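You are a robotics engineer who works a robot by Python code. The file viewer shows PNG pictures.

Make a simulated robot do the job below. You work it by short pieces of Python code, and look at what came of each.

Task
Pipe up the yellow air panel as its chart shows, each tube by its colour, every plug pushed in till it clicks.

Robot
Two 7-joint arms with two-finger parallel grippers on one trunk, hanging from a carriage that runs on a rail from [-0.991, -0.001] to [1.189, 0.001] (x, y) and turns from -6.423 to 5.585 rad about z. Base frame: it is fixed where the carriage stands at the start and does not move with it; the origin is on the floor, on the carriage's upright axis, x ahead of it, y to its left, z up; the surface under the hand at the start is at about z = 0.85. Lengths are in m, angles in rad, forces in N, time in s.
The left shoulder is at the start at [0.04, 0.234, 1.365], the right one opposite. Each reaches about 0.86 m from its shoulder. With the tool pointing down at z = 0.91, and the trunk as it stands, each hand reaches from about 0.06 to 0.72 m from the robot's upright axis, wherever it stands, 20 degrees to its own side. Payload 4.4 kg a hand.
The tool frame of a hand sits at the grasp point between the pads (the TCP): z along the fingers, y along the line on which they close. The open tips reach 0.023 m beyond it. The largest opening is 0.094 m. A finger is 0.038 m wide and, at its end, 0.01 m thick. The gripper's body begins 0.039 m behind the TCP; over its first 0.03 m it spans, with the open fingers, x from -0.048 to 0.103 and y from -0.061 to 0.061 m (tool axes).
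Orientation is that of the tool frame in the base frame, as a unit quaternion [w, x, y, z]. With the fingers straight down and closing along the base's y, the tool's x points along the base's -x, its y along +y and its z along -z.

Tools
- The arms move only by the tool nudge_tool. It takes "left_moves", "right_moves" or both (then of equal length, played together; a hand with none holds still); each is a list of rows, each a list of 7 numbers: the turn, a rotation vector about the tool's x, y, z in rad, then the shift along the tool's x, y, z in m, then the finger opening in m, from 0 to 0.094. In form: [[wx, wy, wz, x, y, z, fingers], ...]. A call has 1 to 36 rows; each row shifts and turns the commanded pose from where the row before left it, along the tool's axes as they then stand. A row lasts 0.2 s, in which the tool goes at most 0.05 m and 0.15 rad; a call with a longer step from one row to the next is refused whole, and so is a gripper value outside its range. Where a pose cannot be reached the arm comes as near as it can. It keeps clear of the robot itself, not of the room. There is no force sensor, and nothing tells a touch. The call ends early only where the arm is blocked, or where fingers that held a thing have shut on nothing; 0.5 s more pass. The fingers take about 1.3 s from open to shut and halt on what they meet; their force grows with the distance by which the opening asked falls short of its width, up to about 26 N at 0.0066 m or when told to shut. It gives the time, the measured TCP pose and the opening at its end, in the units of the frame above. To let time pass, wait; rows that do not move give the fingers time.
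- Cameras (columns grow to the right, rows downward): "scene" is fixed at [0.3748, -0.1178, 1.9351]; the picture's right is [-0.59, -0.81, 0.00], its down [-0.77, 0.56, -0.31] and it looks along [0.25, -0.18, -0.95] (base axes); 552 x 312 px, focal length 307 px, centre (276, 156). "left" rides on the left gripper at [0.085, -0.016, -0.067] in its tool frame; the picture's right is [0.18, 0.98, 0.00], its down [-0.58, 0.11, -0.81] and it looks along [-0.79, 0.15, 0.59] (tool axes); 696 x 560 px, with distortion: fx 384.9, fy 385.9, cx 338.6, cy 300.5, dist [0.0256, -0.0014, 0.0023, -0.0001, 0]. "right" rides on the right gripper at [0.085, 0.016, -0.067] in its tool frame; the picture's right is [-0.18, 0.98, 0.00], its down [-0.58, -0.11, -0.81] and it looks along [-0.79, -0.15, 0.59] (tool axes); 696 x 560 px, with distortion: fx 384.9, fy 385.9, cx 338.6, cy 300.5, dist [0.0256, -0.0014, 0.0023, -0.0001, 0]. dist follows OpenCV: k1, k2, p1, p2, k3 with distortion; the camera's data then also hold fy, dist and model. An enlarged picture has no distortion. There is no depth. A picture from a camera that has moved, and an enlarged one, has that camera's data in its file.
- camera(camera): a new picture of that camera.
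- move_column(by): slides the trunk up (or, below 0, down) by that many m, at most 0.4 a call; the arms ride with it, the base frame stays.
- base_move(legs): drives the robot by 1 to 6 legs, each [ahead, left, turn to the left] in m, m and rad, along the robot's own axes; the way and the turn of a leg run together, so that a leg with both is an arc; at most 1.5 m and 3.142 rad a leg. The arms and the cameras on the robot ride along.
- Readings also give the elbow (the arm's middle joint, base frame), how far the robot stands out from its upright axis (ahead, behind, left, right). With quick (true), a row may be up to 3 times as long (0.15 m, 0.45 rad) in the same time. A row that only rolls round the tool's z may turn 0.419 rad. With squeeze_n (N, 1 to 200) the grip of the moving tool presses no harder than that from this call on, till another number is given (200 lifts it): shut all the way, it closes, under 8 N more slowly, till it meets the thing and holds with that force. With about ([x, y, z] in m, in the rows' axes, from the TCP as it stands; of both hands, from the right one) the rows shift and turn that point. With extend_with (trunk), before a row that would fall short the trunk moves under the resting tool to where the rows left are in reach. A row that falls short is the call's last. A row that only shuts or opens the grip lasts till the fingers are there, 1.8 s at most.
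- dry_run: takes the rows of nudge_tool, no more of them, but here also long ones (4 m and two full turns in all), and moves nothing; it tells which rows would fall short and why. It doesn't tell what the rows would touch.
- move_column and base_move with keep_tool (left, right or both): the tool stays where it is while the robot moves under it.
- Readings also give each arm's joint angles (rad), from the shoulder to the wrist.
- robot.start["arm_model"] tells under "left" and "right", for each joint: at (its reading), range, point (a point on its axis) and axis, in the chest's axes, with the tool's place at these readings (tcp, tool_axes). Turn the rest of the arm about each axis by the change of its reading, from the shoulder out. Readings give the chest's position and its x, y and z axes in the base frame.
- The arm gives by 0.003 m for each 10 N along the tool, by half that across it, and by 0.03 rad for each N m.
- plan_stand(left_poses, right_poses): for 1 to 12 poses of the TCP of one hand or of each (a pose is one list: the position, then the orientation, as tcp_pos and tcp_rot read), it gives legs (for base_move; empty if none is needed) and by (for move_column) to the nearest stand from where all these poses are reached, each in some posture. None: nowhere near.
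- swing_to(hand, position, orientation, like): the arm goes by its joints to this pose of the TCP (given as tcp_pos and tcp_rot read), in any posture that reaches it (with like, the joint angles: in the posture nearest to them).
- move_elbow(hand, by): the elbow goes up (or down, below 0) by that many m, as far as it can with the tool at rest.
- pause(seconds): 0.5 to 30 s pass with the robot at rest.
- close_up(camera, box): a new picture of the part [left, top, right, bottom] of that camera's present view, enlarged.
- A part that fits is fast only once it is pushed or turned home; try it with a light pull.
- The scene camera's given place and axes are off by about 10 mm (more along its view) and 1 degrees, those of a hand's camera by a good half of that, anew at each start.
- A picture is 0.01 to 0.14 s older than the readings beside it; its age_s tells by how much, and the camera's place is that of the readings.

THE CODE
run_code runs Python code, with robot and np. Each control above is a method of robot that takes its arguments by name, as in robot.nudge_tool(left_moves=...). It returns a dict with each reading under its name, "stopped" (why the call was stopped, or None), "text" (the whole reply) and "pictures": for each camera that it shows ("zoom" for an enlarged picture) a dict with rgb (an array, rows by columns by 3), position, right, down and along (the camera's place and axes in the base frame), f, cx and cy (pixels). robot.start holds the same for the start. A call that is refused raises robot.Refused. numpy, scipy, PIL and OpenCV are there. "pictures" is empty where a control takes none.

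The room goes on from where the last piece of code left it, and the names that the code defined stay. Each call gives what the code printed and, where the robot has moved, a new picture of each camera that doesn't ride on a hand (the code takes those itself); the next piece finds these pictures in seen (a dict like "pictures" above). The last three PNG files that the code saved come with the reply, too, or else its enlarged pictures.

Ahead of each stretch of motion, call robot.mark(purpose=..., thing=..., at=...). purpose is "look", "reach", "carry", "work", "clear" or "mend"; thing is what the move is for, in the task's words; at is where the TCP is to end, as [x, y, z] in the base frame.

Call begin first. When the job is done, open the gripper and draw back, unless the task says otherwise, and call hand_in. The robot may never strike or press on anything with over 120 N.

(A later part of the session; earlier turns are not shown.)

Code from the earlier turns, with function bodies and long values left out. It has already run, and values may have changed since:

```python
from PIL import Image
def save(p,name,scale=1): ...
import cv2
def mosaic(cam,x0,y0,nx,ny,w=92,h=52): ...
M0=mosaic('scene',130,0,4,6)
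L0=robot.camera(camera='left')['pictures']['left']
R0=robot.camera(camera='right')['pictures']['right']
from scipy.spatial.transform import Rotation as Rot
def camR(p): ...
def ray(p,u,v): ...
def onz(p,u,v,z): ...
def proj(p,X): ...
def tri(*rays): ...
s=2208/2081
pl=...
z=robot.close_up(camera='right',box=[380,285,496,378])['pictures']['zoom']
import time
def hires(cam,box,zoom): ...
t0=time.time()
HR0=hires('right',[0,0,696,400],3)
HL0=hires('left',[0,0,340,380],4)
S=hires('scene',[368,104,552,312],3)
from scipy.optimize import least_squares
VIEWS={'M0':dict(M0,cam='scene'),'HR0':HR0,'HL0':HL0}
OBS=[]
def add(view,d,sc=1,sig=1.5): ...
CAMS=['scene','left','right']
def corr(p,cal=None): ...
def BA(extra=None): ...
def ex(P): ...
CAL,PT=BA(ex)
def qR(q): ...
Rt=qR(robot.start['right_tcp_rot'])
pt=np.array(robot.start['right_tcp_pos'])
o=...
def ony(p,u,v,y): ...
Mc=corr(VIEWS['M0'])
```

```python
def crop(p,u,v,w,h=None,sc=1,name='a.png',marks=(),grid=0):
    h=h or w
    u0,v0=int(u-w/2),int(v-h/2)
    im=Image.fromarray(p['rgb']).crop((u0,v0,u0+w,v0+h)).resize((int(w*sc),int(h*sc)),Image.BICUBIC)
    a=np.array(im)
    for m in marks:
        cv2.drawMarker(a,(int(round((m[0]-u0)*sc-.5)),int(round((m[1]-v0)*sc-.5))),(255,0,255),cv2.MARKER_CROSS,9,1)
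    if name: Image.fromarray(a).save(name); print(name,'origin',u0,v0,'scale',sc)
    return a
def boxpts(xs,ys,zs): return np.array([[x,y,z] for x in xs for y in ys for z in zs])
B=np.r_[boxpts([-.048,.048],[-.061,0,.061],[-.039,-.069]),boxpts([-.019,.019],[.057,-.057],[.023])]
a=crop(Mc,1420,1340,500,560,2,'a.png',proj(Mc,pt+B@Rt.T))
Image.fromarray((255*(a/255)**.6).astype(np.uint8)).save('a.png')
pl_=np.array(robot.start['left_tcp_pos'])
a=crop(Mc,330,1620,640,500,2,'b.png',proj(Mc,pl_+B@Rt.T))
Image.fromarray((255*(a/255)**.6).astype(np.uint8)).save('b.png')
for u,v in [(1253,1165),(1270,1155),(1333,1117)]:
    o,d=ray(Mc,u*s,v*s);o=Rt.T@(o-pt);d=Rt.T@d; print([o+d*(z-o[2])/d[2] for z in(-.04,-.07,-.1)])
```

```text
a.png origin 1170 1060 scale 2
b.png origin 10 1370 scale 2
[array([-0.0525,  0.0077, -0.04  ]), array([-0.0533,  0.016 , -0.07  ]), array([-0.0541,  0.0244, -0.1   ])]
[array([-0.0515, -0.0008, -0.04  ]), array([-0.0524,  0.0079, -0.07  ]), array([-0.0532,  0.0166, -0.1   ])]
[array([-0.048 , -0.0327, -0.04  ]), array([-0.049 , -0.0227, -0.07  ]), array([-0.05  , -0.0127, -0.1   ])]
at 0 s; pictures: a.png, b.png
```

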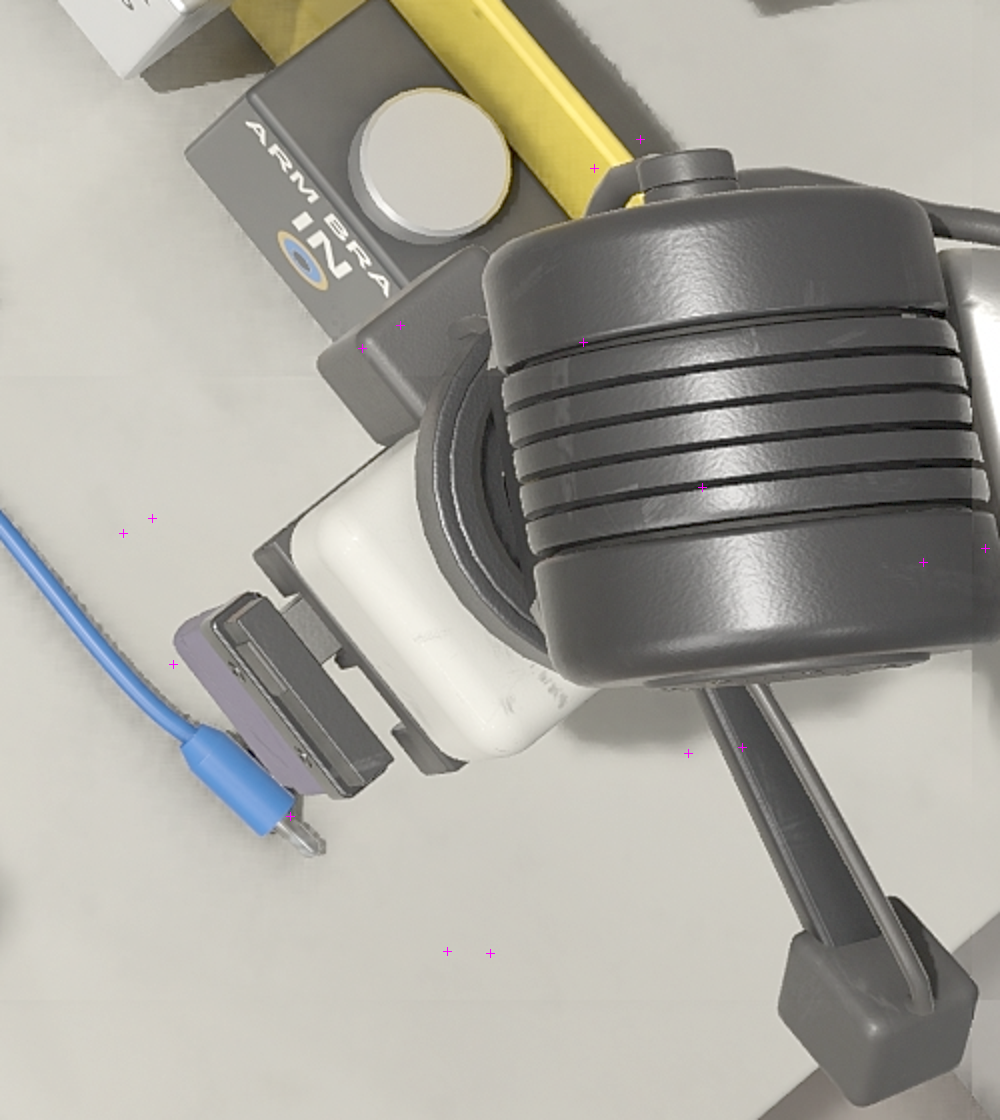

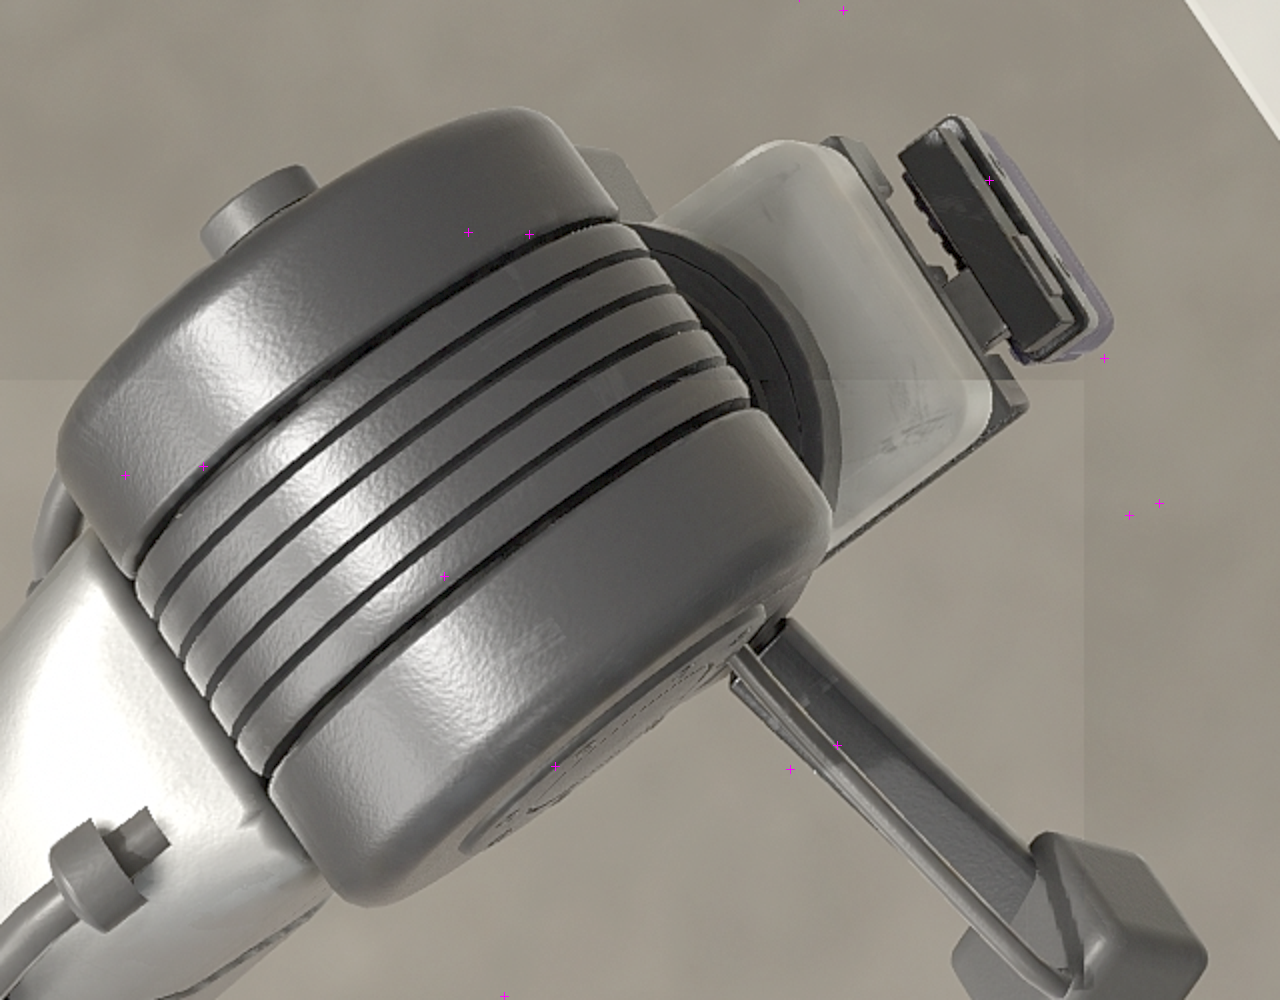

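```python
from scipy.spatial.transform import Slerp
from scipy.ndimage import gaussian_filter1d
print('post',onz(Mc,1535*s,1582*s,0),'wall',onz(Mc,1560*s,1470*s,0))
RD=np.diag([-1.,1,-1])
def ori(psi,tilt=0,roll=0):
    return Rot.from_euler('ZXY',[psi,roll,-tilt],degrees=True).as_matrix()@RD
def angles(R):
    a=Rot.from_matrix(R@RD).as_euler('ZXY',degrees=True); return np.array([a[0],-a[2],a[1]])
ST=dict(robot.start)
def pose(h): return np.array(ST[h+'_tcp_pos']),qR(ST[h+'_tcp_rot'])
CMD={h:list(pose(h)) for h in('left','right')}
GR={'left':.094,'right':.094}
def upd(r):
    ST.update({k:v for k,v in r.items() if k not in('pictures',)})
def dense(p0,R0_,wps,blend):
    P=[p0]+[np.array(w[0],float) for w in wps]; Rs=[R0_]+[w[1] for w in wps]
    vs=[w[2] if len(w)>2 else 1 for w in wps]
    L=[max(np.linalg.norm(P[i+1]-P[i])/(.04*vs[i]),Rot.from_matrix(Rs[i].T@Rs[i+1]).magnitude()/.135,.05) for i in range(len(wps))]
    T=np.r_[0,np.cumsum(L)]
    pad=2*blend
    t=np.arange(-pad,T[-1]+pad+.025,.05); tc=np.clip(t,0,T[-1])
    X=np.array([np.interp(tc,T,np.array(P)[:,k]) for k in range(3)]).T
    Q=Slerp(T,Rot.from_matrix(np.array(Rs)))(tc).as_quat()
    for i in range(1,len(Q)):
        if Q[i]@Q[i-1]<0: Q[i]*=-1
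    if blend>0:
        X=gaussian_filter1d(X,blend/.05,axis=0,mode='nearest',truncate=2);Q=gaussian_filter1d(Q,blend/.05,axis=0,mode='nearest',truncate=2)
    X[-1]=P[-1];Q[-1]=Rot.from_matrix(Rs[-1]).as_quat()
    return X,Q,t[-1]-t[0]
def plan(paths,grip=None,blend=.7):
    D={h:dense(*CMD[h],w,blend) for h,w in paths.items()}
    n=max(1,int(np.ceil(max(d[2] for d in D.values()))))
    out={};poses={}
    for h,(X,Q,_) in D.items():
        p,R=CMD[h];rows=[];ps=[]
        g=(grip or {}).get(h,GR[h])
        for i in range(1,n+1):
            k=int(round(i/n*(len(X)-1))); Rn=Rot.from_quat(Q[k]).as_matrix()
            gi=g(i/n) if callable(g) else g
            rows.append([float(x) for x in np.r_[Rot.from_matrix(R.T@Rn).as_rotvec(),R.T@(X[k]-p),gi]]); p,R=X[k],Rn; ps.append([p,R])
        out[h+'_moves']=rows;poses[h]=ps
    return out,poses
def show(hs=('left','right')):
    for h in hs:
        p,R=pose(h); print(h,'p',p,'ang',angles(R).round(2),'err mm',((p-CMD[h][0])*1e3).round(2),'deg',np.degrees(Rot.from_matrix(R@CMD[h][1].T).as_rotvec()).round(2),'grip',ST[h+'_grip_width'],'q',ST[h+'_joint angles'],'elbow',ST[h+'_elbow'])
def go(paths,grip=None,blend=.7,dry=False,**kw):
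    rows,poses=plan(paths,grip,blend)
    n=len(next(iter(rows.values())))
    if dry:
        print(n,'rows',robot.dry_run(**rows)['text']);return
    r=robot.nudge_tool(**rows,**kw);upd(r)
    for h in paths: CMD[h]=poses[h][-1];GR[h]=rows[h+'_moves'][-1][6]
    print('t',r['t'],n,'rows; stopped:',r['stopped']);show(paths)
    if r['stopped']: print(r['text']); raise RuntimeError('stopped')
    return r
P1={'left':[([.25,.30,1.07],ori(81,5))],'right':[([.28,-.22,1.07],ori(-63,5))]}
go(P1,{'left':.04,'right':.04},dry=True)
def quat(R): q=Rot.from_matrix(R).as_quat(); return [float(q[3]),*map(float,q[:3])]
print(robot.plan_stand(left_poses=[[.26,.335,.872]+quat(ori(81,5)),[.175,.385,.872]+quat(ori(120,5)),[.10,.355,.872]+quat(ori(92,5)),[.39,.3,.925]+quat(ori(0,5)),[.39,-.05,.925]+quat(ori(0,5))],
 right_poses=[[.345,-.25,.872]+quat(ori(-63,5)),[.107,-.37,.872]+quat(ori(-97,5)),[.33,-.42,.872]+quat(ori(-80,5)),[.39,-.32,.925]+quat(ori(0,5)),[.39,.19,.925]+quat(ori(0,5))])['text'])
```

```text
post [-0.185  -0.6218  0.    ] wall [-0.1192 -0.7188 -0.    ]
14 rows left hand would fall short: row 10, 11, 12 (row 10: joint 4 at its end (1 is at the shoulder); short by 0.033 m and 0.122 rad; the last pose is in reach with the trunk moved by 0.05 m; with extend_with the robot looks for a place from which the rows are in reach)
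right hand would fall short: row 3, 4, 5, 6, 7, 8, 9, 10, 11, 12, 13 (row 3: joint 4 at its end (1 is at the shoulder); short by 0.013 m and 0.087 rad; the last pose is in reach with the trunk moved by 0.05 m; with extend_with the robot looks for a place from which the rows are in reach)
legs: [[0.0745, 0.0, 0.0]]
by: 0.0
at 0 s; pictures: scene
```

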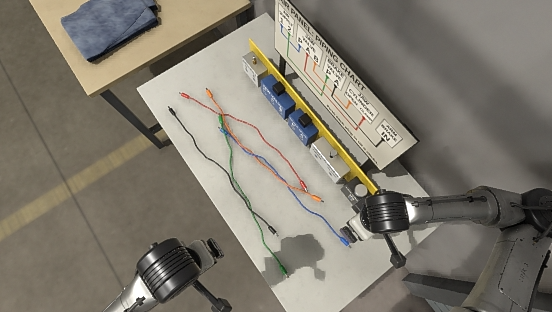

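```python
AM=robot.start['arm_model']
def fk(h,q):
    m=AM[h];R=np.eye(3);t=np.zeros(3);pts=[]
    for i in range(7):
        a=np.array(m['axis'][i]);a=a/np.linalg.norm(a);c=np.array(m['point'][i]);pts.append(R@c+t)
        Ri=Rot.from_rotvec(a*(q[i]-m['at'][i])).as_matrix(); t=t+R@(c-Ri@c);R=R@Ri
    return R@np.array(m['tcp'])+t,R@np.array(m['tool_axes']).T,np.array(pts)
def ik(h,p,R,q0,w=.003):
    lo,hi=np.array(AM[h]['range']).T
    q0=np.clip(q0,lo+1e-3,hi-1e-3)
    def f(q):
        pp,RR,_=fk(h,q);return np.r_[pp-p,.2*Rot.from_matrix(RR@R.T).as_rotvec(),w*(q-q0)]
    s_=least_squares(f,q0,bounds=(lo,hi));return s_.x,np.linalg.norm(s_.fun[:6])
Rb=Rot.from_euler('z',-90,degrees=True).as_matrix()
for dz in (.06,):
  ch=np.array([.68,0,1.365+dz])
  for h,seq in dict(left=[(.98,-.25,1.07,-9),(1.015,-.258,.872,-9),(.762,-.395,.925,-90),(1.06,-.175,.872,30),(.812,-.395,.925,-90),(.89,-.235,.872,-24),(.93,-.395,.925,-90),(.847,-.216,.872,18),(.98,-.395,.925,-90),(1.035,-.1,.97,2),(1.035,-.1,.872,2),(.636,-.395,.925,-90)],
     right=[(.46,-.28,1.07,-153),(.433,-.345,.872,-153),(.552,-.395,.925,-90),(.495,-.335,.872,173),(.472,-.395,.925,-90),(.435,-.154,.872,-173),(.366,-.395,.925,-90),(.31,-.107,.97,173),(.31,-.107,.872,173),(.688,-.395,.925,-90),(.863,-.395,.925,-90)]).items():
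    q=np.array(AM[h]['at'])
    for x,y,z,a in seq:
        q,e=ik(h,Rb.T@(np.array([x,y,z])-ch),Rb.T@ori(a,5),q); print(h,(x,y,z,a),q.round(2),round(e,4),(ch+Rb@fk(h,q)[2][3]).round(2))
```

```text
left (0.98, -0.25, 1.07, -9) [ 0.6   1.25 -1.33  2.48  0.81 -1.47  2.68] 0.0001 [ 1.26 -0.13  1.31]
left (1.015, -0.258, 0.872, -9) [ 0.41  1.06 -1.45  1.92  0.57 -1.06  2.57] 0.0 [ 1.23 -0.13  1.23]
left (0.762, -0.395, 0.925, -90) [ 0.89  0.48 -1.71  1.73  0.78 -1.25  1.43] 0.0001 [ 1.06 -0.31  1.2 ]
left (1.06, -0.175, 0.872, 30) [-0.27  1.1  -0.79  1.98  0.51 -1.07  3.  ] 0.0002 [ 1.24 -0.01  1.24]
left (0.812, -0.395, 0.925, -90) [ 0.62  0.59 -1.34  1.78  0.66 -1.38  1.18] 0.0001 [ 1.1  -0.24  1.16]
left (0.89, -0.235, 0.872, -24) [ 0.06  0.74 -1.07  1.99  0.33 -1.41  2.25] 0.0001 [ 1.15 -0.07  1.13]
left (0.93, -0.395, 0.925, -90) [ 0.51  0.82 -1.18  1.82  0.72 -1.27  0.98] 0.0001 [ 1.17 -0.18  1.19]
left (0.847, -0.216, 0.872, 18) [-0.26  0.4  -0.64  1.98  0.11 -1.6   2.61] 0.0001 [1.04 0.03 1.08]
left (0.98, -0.395, 0.925, -90) [ 0.26  0.83 -0.82  1.8   0.69 -1.32  0.74] 0.0001 [ 1.17 -0.13  1.17]
left (1.035, -0.1, 0.97, 2) [-0.9   0.25  0.25  2.39  0.27 -1.53  1.62] 0.0001 [1.01 0.22 1.18]
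left (1.035, -0.1, 0.872, 2) [-0.81  0.21  0.17  2.08  0.19 -1.29  1.59] 0.0 [1.   0.2  1.15]
left (0.636, -0.395, 0.925, -90) [ 0.18 -0.14 -0.68  1.5  -0.05 -1.66  0.68] 0.0001 [ 0.84 -0.13  1.07]
right (0.46, -0.28, 1.07, -153) [ 0.14  0.74 -0.7   2.43  0.62 -1.97  2.14] 0.0001 [ 0.21 -0.11  1.14]
right (0.433, -0.345, 0.872, -153) [ 0.13  0.65 -0.81  1.77  0.46 -1.42  1.89] 0.0 [ 0.24 -0.1   1.12]
right (0.552, -0.395, 0.925, -90) [ 0.46  0.53 -1.13  1.77  0.57 -1.47  1.05] 0.0 [ 0.28 -0.2   1.13]
right (0.495, -0.335, 0.872, 173) [-0.    0.36 -0.58  1.76  0.23 -1.61  2.3 ] 0.0001 [ 0.33 -0.06  1.07]
right (0.472, -0.395, 0.925, -90) [ 0.33  0.65 -0.92  1.82  0.58 -1.44  0.88] 0.0001 [ 0.24 -0.16  1.14]
right (0.435, -0.154, 0.872, -173) [-0.58  0.43 -0.35  2.09  0.06 -1.43  1.97] 0.0001 [0.3  0.13 1.12]
right (0.366, -0.395, 0.925, -90) [ 0.1   0.71 -0.54  1.79  0.61 -1.42  0.56] 0.0001 [ 0.21 -0.1   1.14]
right (0.31, -0.107, 0.97, 173) [-0.79  0.05  0.42  2.37  0.24 -1.62  1.44] 0.0001 [0.41 0.21 1.14]
right (0.31, -0.107, 0.872, 173) [-0.73  0.03  0.35  2.06  0.17 -1.36  1.41] 0.0 [0.43 0.19 1.13]
right (0.688, -0.395, 0.925, -90) [ 0.1  -0.14 -0.55  1.58 -0.11 -1.67  0.55] 0.0001 [ 0.52 -0.1   1.06]
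right (0.863, -0.395, 0.925, -90) [ 0.34 -0.4  -0.8   1.06 -0.08 -1.52  0.88] 0.0001 [ 0.61 -0.17  1.12]
at 0 s; pictures: none, as the robot has not moved
```

```python
robot.mark(purpose='reach',thing='orange tube',at=[.46,-.28,1.07])
r=robot.move_column(by=.06,keep_tool='both');upd(r);print(r['text'])
for h in CMD: CMD[h]=list(pose(h))
P1={'left':[([.25,.30,1.06],ori(81,5))],'right':[([.28,-.22,1.06],ori(-63,5))]}
go(P1,{'left':.04,'right':.04},dry=True)
```

```text
t: 1.6
left_tcp_pos: [0.448, 0.0338, 1.2681]
left_tcp_rot: [-0.001, 0.0, 1.0, -0.001]
left_grip_width: 0.0939
left_joint angles: [1.246, 0.347, -1.171, 1.918, 1.367, -1.934, 1.471]
left_elbow: [0.3877, 0.3342, 1.317]
right_tcp_pos: [0.3003, -0.3355, 1.169]
right_tcp_rot: [-0.001, -0.001, 1.0, 0.0]
right_grip_width: 0.0939
right_joint angles: [0.302, 1.318, -0.555, 2.466, 1.232, -1.613, 0.993]
right_elbow: [0.1, -0.597, 1.3287]
trunk travel left (down, up): [-0.562, 0.208]
robot x, y, heading: [-0.0009, -0.0024, -0.006]
stands out: [0.496, 0.094, 0.405, 0.67]
chest position: [-0.0005, 0.0007, 1.4243]
chest axes: [[1.0, 0.0, 0.0], [0.0, 1.0, 0.0], [0.0, 0.0, 1.0]]
14 rows every row is in reach
at 2 s; pictures: scene
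```

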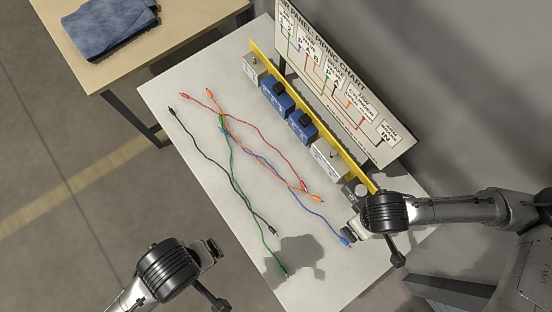

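```python
r=go(P1,{'left':.04,'right':.04});print(r['stands out'])
def snap(h,name=None):
    p=dict(robot.camera(camera=h)['pictures'][h],cam=h); p['tcp']=pose(h); save(p,name or h+'.png')
    pt,Rt=pose(h); print(h,'cam in tool',Rt.T@(p['position']-pt),Rot.from_matrix(Rt.T@camR(p)).as_rotvec())
    return p
for h,p in(('left',L0),('right',R0)):
    pt,Rt=np.array(robot.start[h+'_tcp_pos']),qR(robot.start[h+'_tcp_rot']); print(h,'cam in tool',Rt.T@(p['position']-pt),Rot.from_matrix(Rt.T@camR(p)).as_rotvec())
L1=snap('left');R1=snap('right')
```

```text
t 4.6 14 rows; stopped: None
left p [0.2491 0.2997 1.0587] ang [80.9   5.37 -0.06] err mm [-0.9 -0.3 -1.3] deg [ 0.36 -0.12 -0.1 ] grip 0.0397 q [0.735, 1.248, -1.508, 2.466, 0.784, -1.424, 2.719] elbow [0.1429, 0.5824, 1.3152]
right p [ 0.2788 -0.2192  1.0599] ang [-63.14   5.13   0.19] err mm [-1.2  0.8 -0.1] deg [-0.03 -0.23 -0.14] grip 0.0395 q [0.253, 0.829, -0.874, 2.416, 0.66, -1.862, 2.253] elbow [0.125, -0.4937, 1.1682]
[0.332, 0.094, 0.645, 0.574]
left cam in tool [ 0.0853 -0.0185 -0.0683] [-0.7813 -0.6454  1.275 ]
right cam in tool [ 0.084   0.0175 -0.0675] [-0.6798 -0.8165  1.6113]
left cam in tool [ 0.0858 -0.0159 -0.0688] [-0.7774 -0.6446  1.2767]
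right cam in tool [ 0.0847  0.0155 -0.0673] [-0.6758 -0.8197  1.6097]
at 5 s; pictures: scene, left.png, right.png
```

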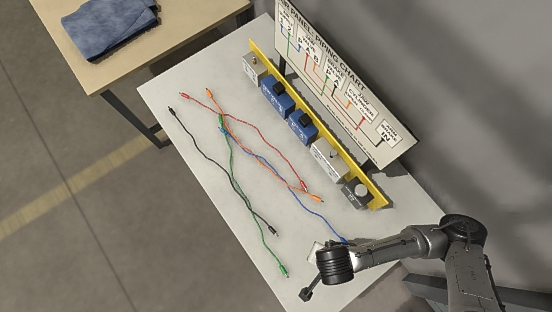

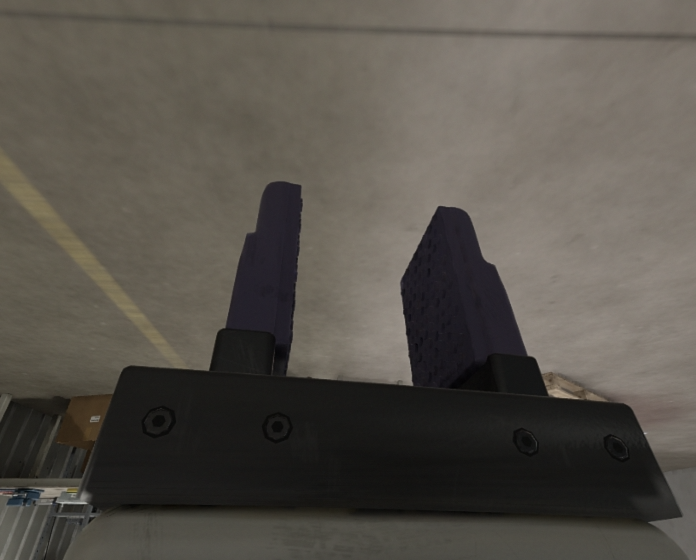

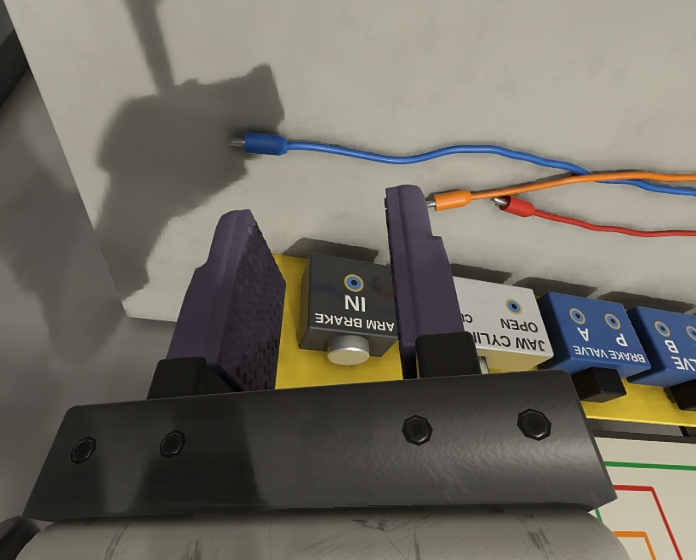

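```python
HR1=hires('right',[100,100,696,420],3); save(HR1,'HR1.png'); HR1['tcp']=pose('right');HR1['cmd']=list(CMD['right'])
HR0['tcp']=(np.array(robot.start['right_tcp_pos']),qR(robot.start['right_tcp_rot']));HL0['tcp']=(np.array(robot.start['left_tcp_pos']),qR(robot.start['left_tcp_rot']))
HL1=hires('left',[190,160,560,400],3); save(HL1,'HL1.png')
z=hires('right',[296,240,412,333],6);save(z,'a.png')
print(HR1['position'],R1['position'],HR1['rgb'].shape)
```

```text
[ 0.2516 -0.1317  1.1194] [ 0.2516 -0.1317  1.1194] (956, 1765, 3)
at 5 s; pictures: HR1.png, HL1.png, a.png
```

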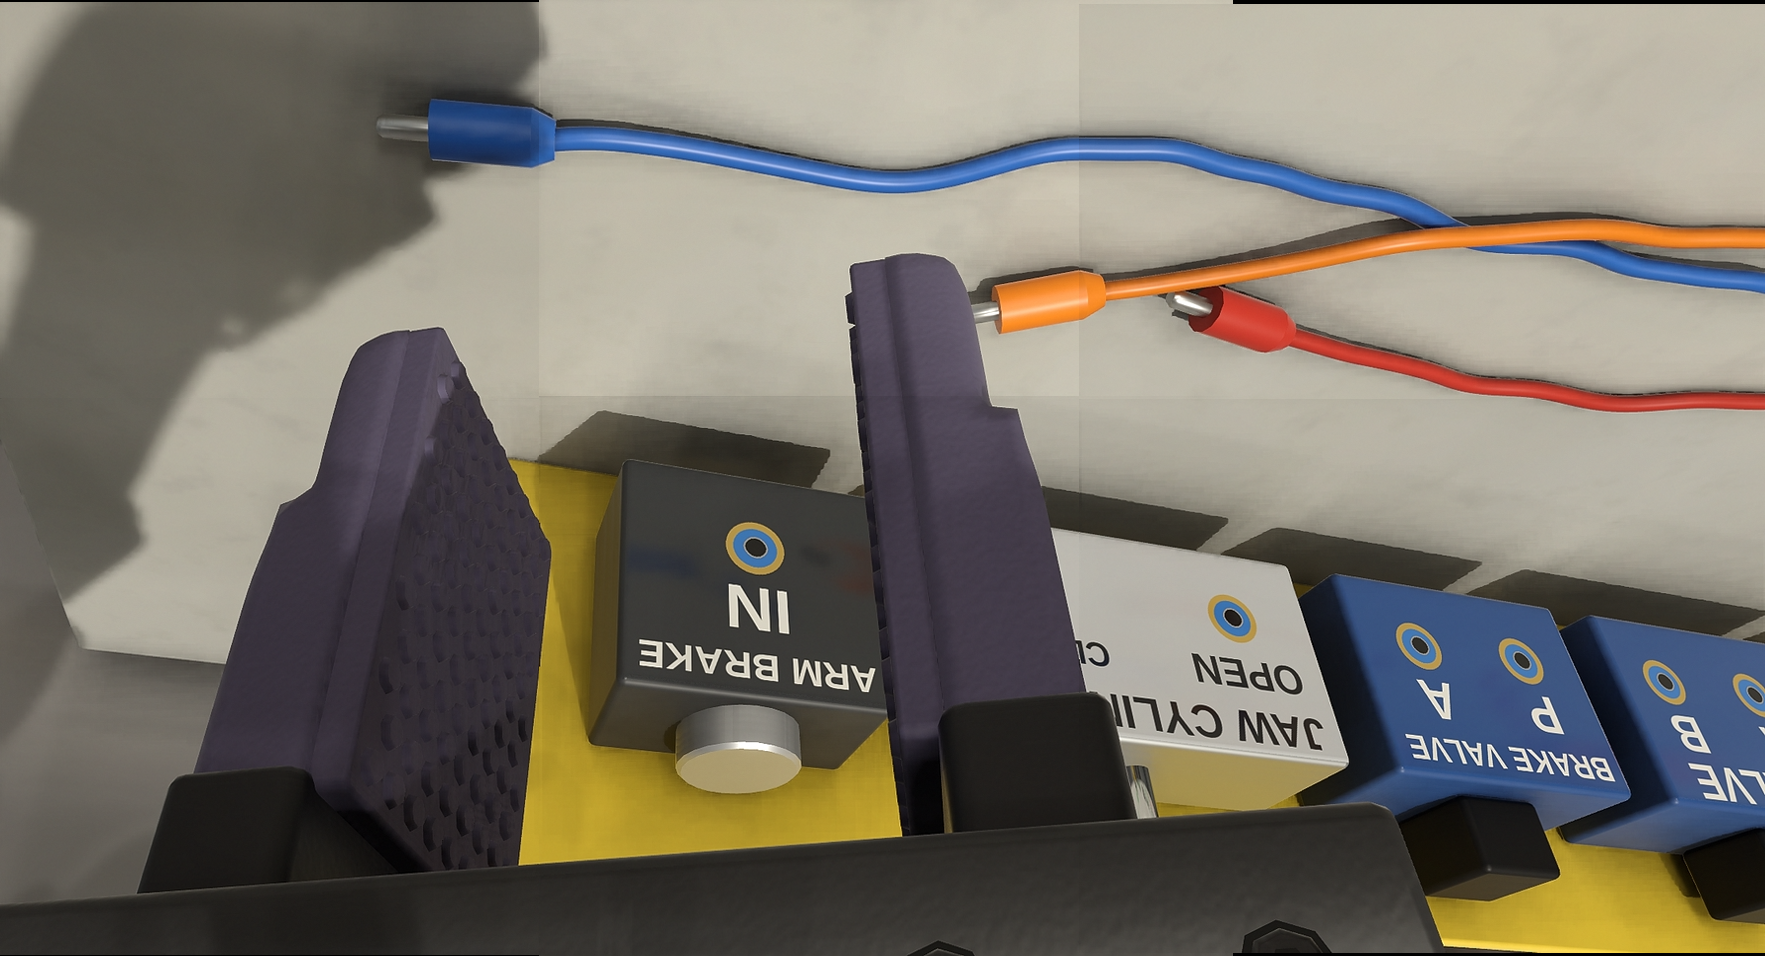

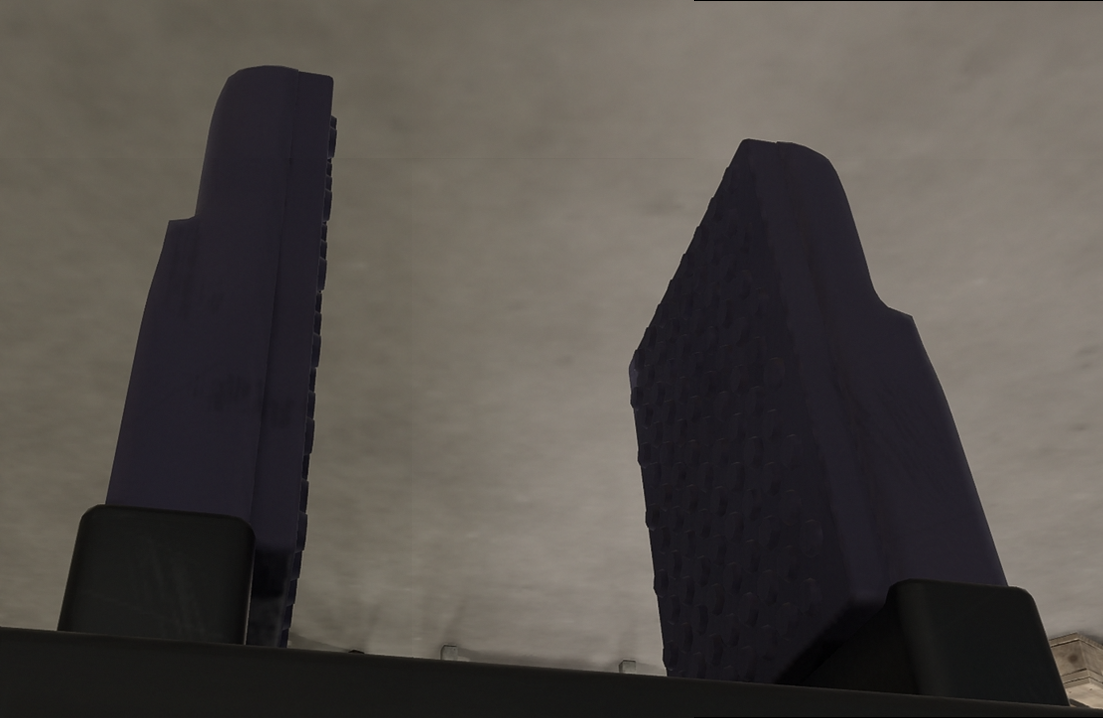

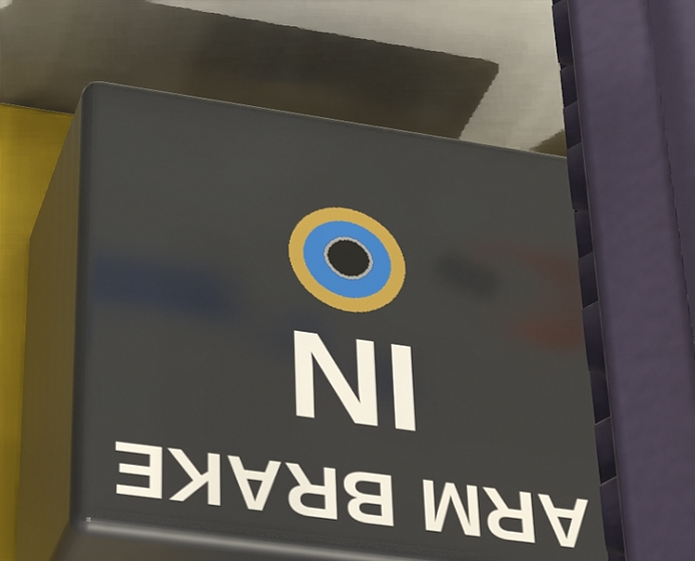

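View /workdir/runs/start0/HR1.png

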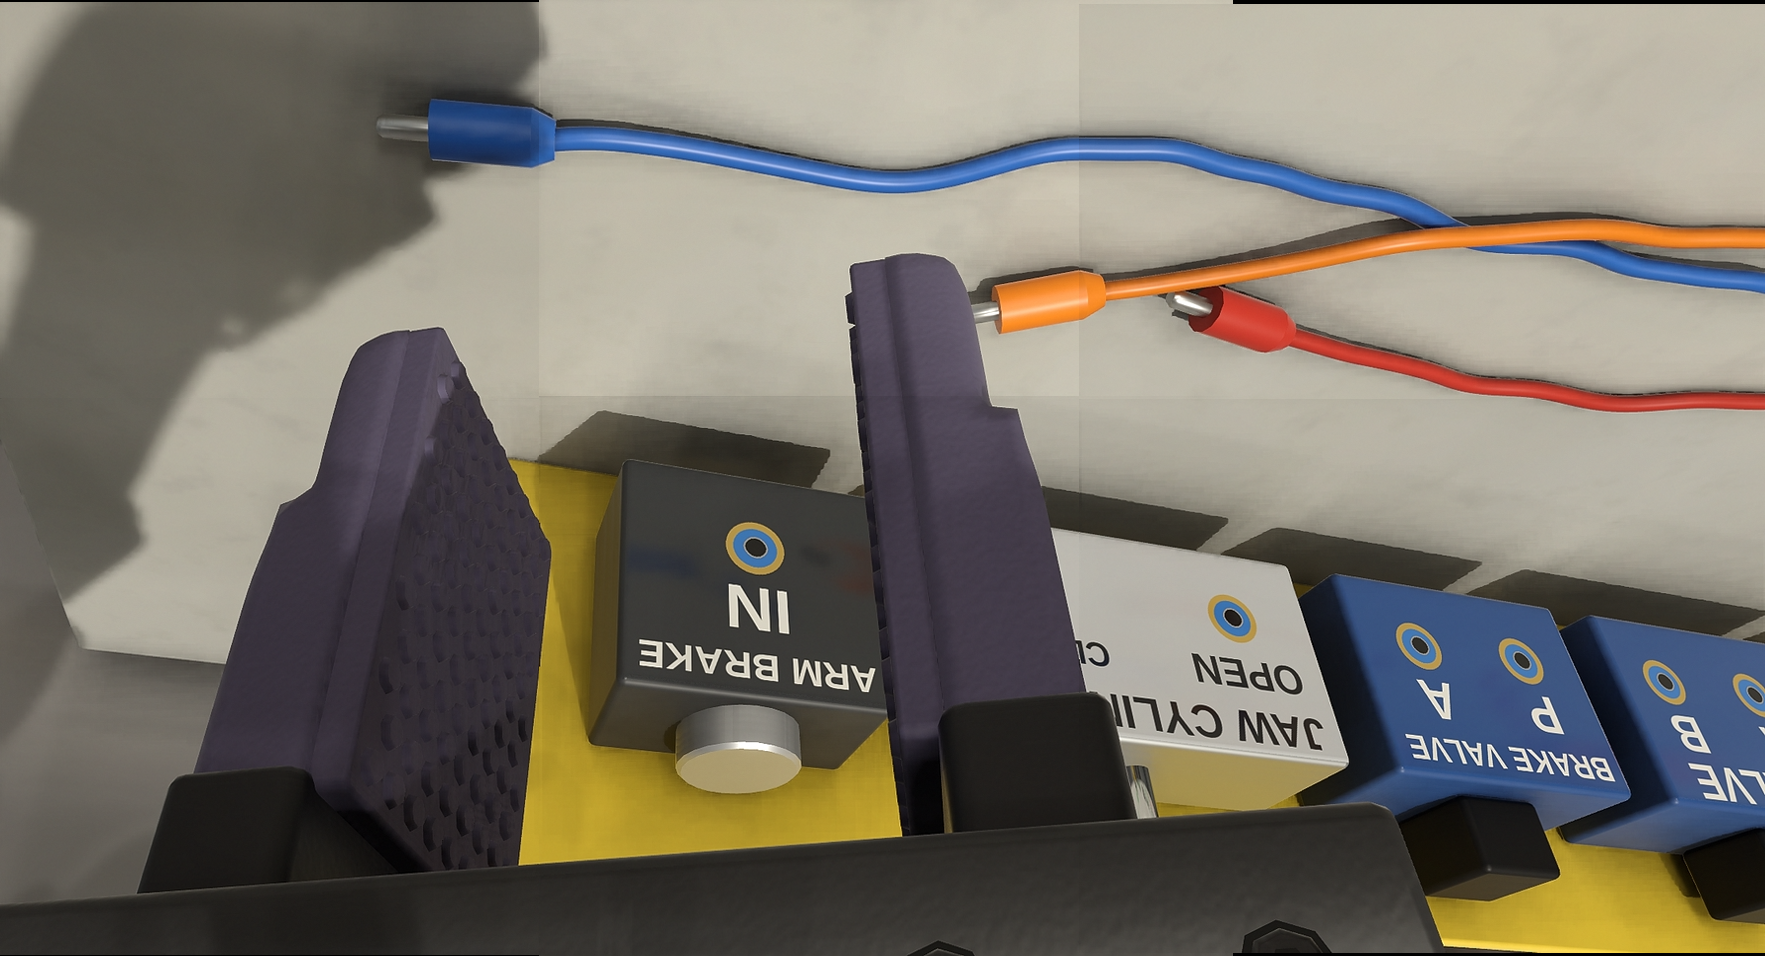

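```python
S1=hires('scene',[130,10,400,312],4)
robot.mark(purpose='reach',thing='orange tube',at=[.46,-.28,1.06])
r=robot.base_move(legs=[[.534,.534,-np.pi/2]]);upd(r);print(r['text'])
for h in CMD: CMD[h]=list(pose(h))
show()
L2=snap('left');R2=snap('right')
```

```text
t: 9.1
left_tcp_pos: [0.9538, -0.2602, 1.059]
left_tcp_rot: [0.046, 0.102, 0.994, -0.005]
left_grip_width: 0.0397
left_joint angles: [0.737, 1.248, -1.506, 2.464, 0.785, -1.424, 2.716]
left_elbow: [1.2388, -0.164, 1.3144]
right_tcp_pos: [0.4327, -0.2675, 1.0607]
right_tcp_rot: [0.01, 0.976, 0.212, -0.044]
right_grip_width: 0.0395
right_joint angles: [0.251, 0.833, -0.874, 2.417, 0.66, -1.861, 2.251]
right_elbow: [0.1645, -0.1075, 1.1693]
trunk travel left (down, up): [-0.562, 0.208]
robot x, y, heading: [0.6637, -0.0013, -1.608]
stands out: [0.332, 0.094, 0.645, 0.575]
chest position: [0.6651, 0.0003, 1.4246]
chest axes: [[-0.0423, -0.9991, 0.0], [0.9991, -0.0423, -0.0002], [0.0002, 0.0, 1.0]]
cut short: leg 1
left p [ 0.9538 -0.2602  1.059 ] ang [-11.72   5.3   -0.03] err mm [0. 0. 0.] deg [0. 0. 0.] grip 0.0397 q [0.737, 1.248, -1.506, 2.464, 0.785, -1.424, 2.716] elbow [1.2388, -0.164, 1.3144]
right p [ 0.4327 -0.2675  1.0607] ang [-155.49    5.17    0.05] err mm [0. 0. 0.] deg [0. 0. 0.] grip 0.0395 q [0.251, 0.833, -0.874, 2.417, 0.66, -1.861, 2.251] elbow [0.1645, -0.1075, 1.1693]
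left cam in tool [ 0.0842 -0.0188 -0.0695] [-0.7805 -0.646   1.273 ]
right cam in tool [ 0.0844  0.0164 -0.0675] [-0.6778 -0.8191  1.6096]
at 9 s; pictures: scene, left.png, right.png
```

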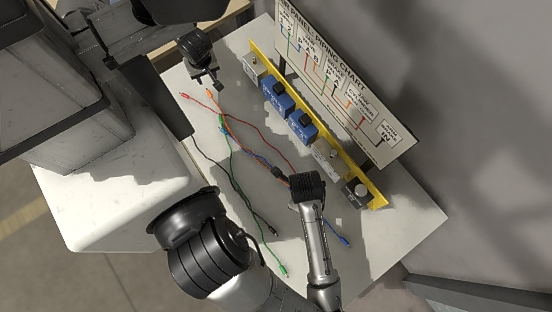

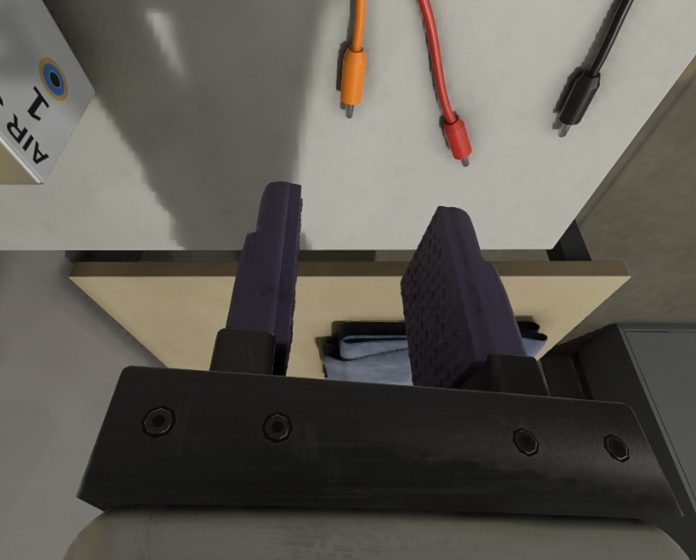

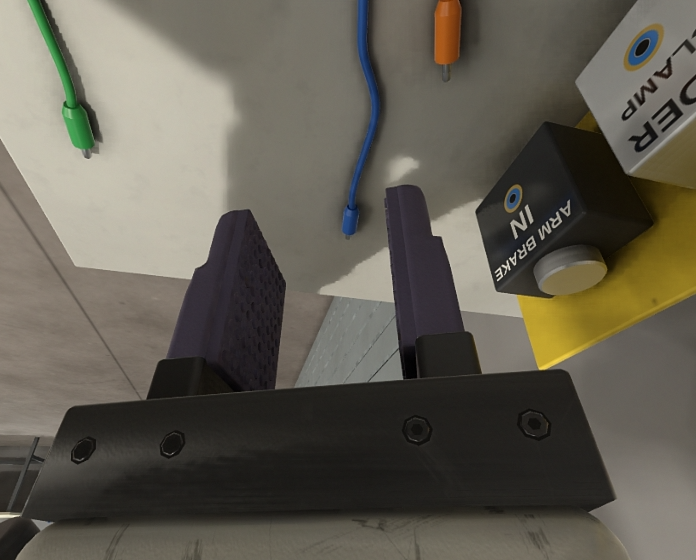

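```python
def H(h,box,zoom,name=None):
    p=hires(h,box,zoom); p['tcp']=pose(h); p['cmd']=list(CMD[h]); p['t']=ST['t']
    if name: save(p,name)
    return p
HL2=H('left',[0,0,640,270],3,'a.png')
HR2=H('right',[50,0,696,350],3,'b.png')
```

```text
at 9 s; pictures: a.png, b.png
```

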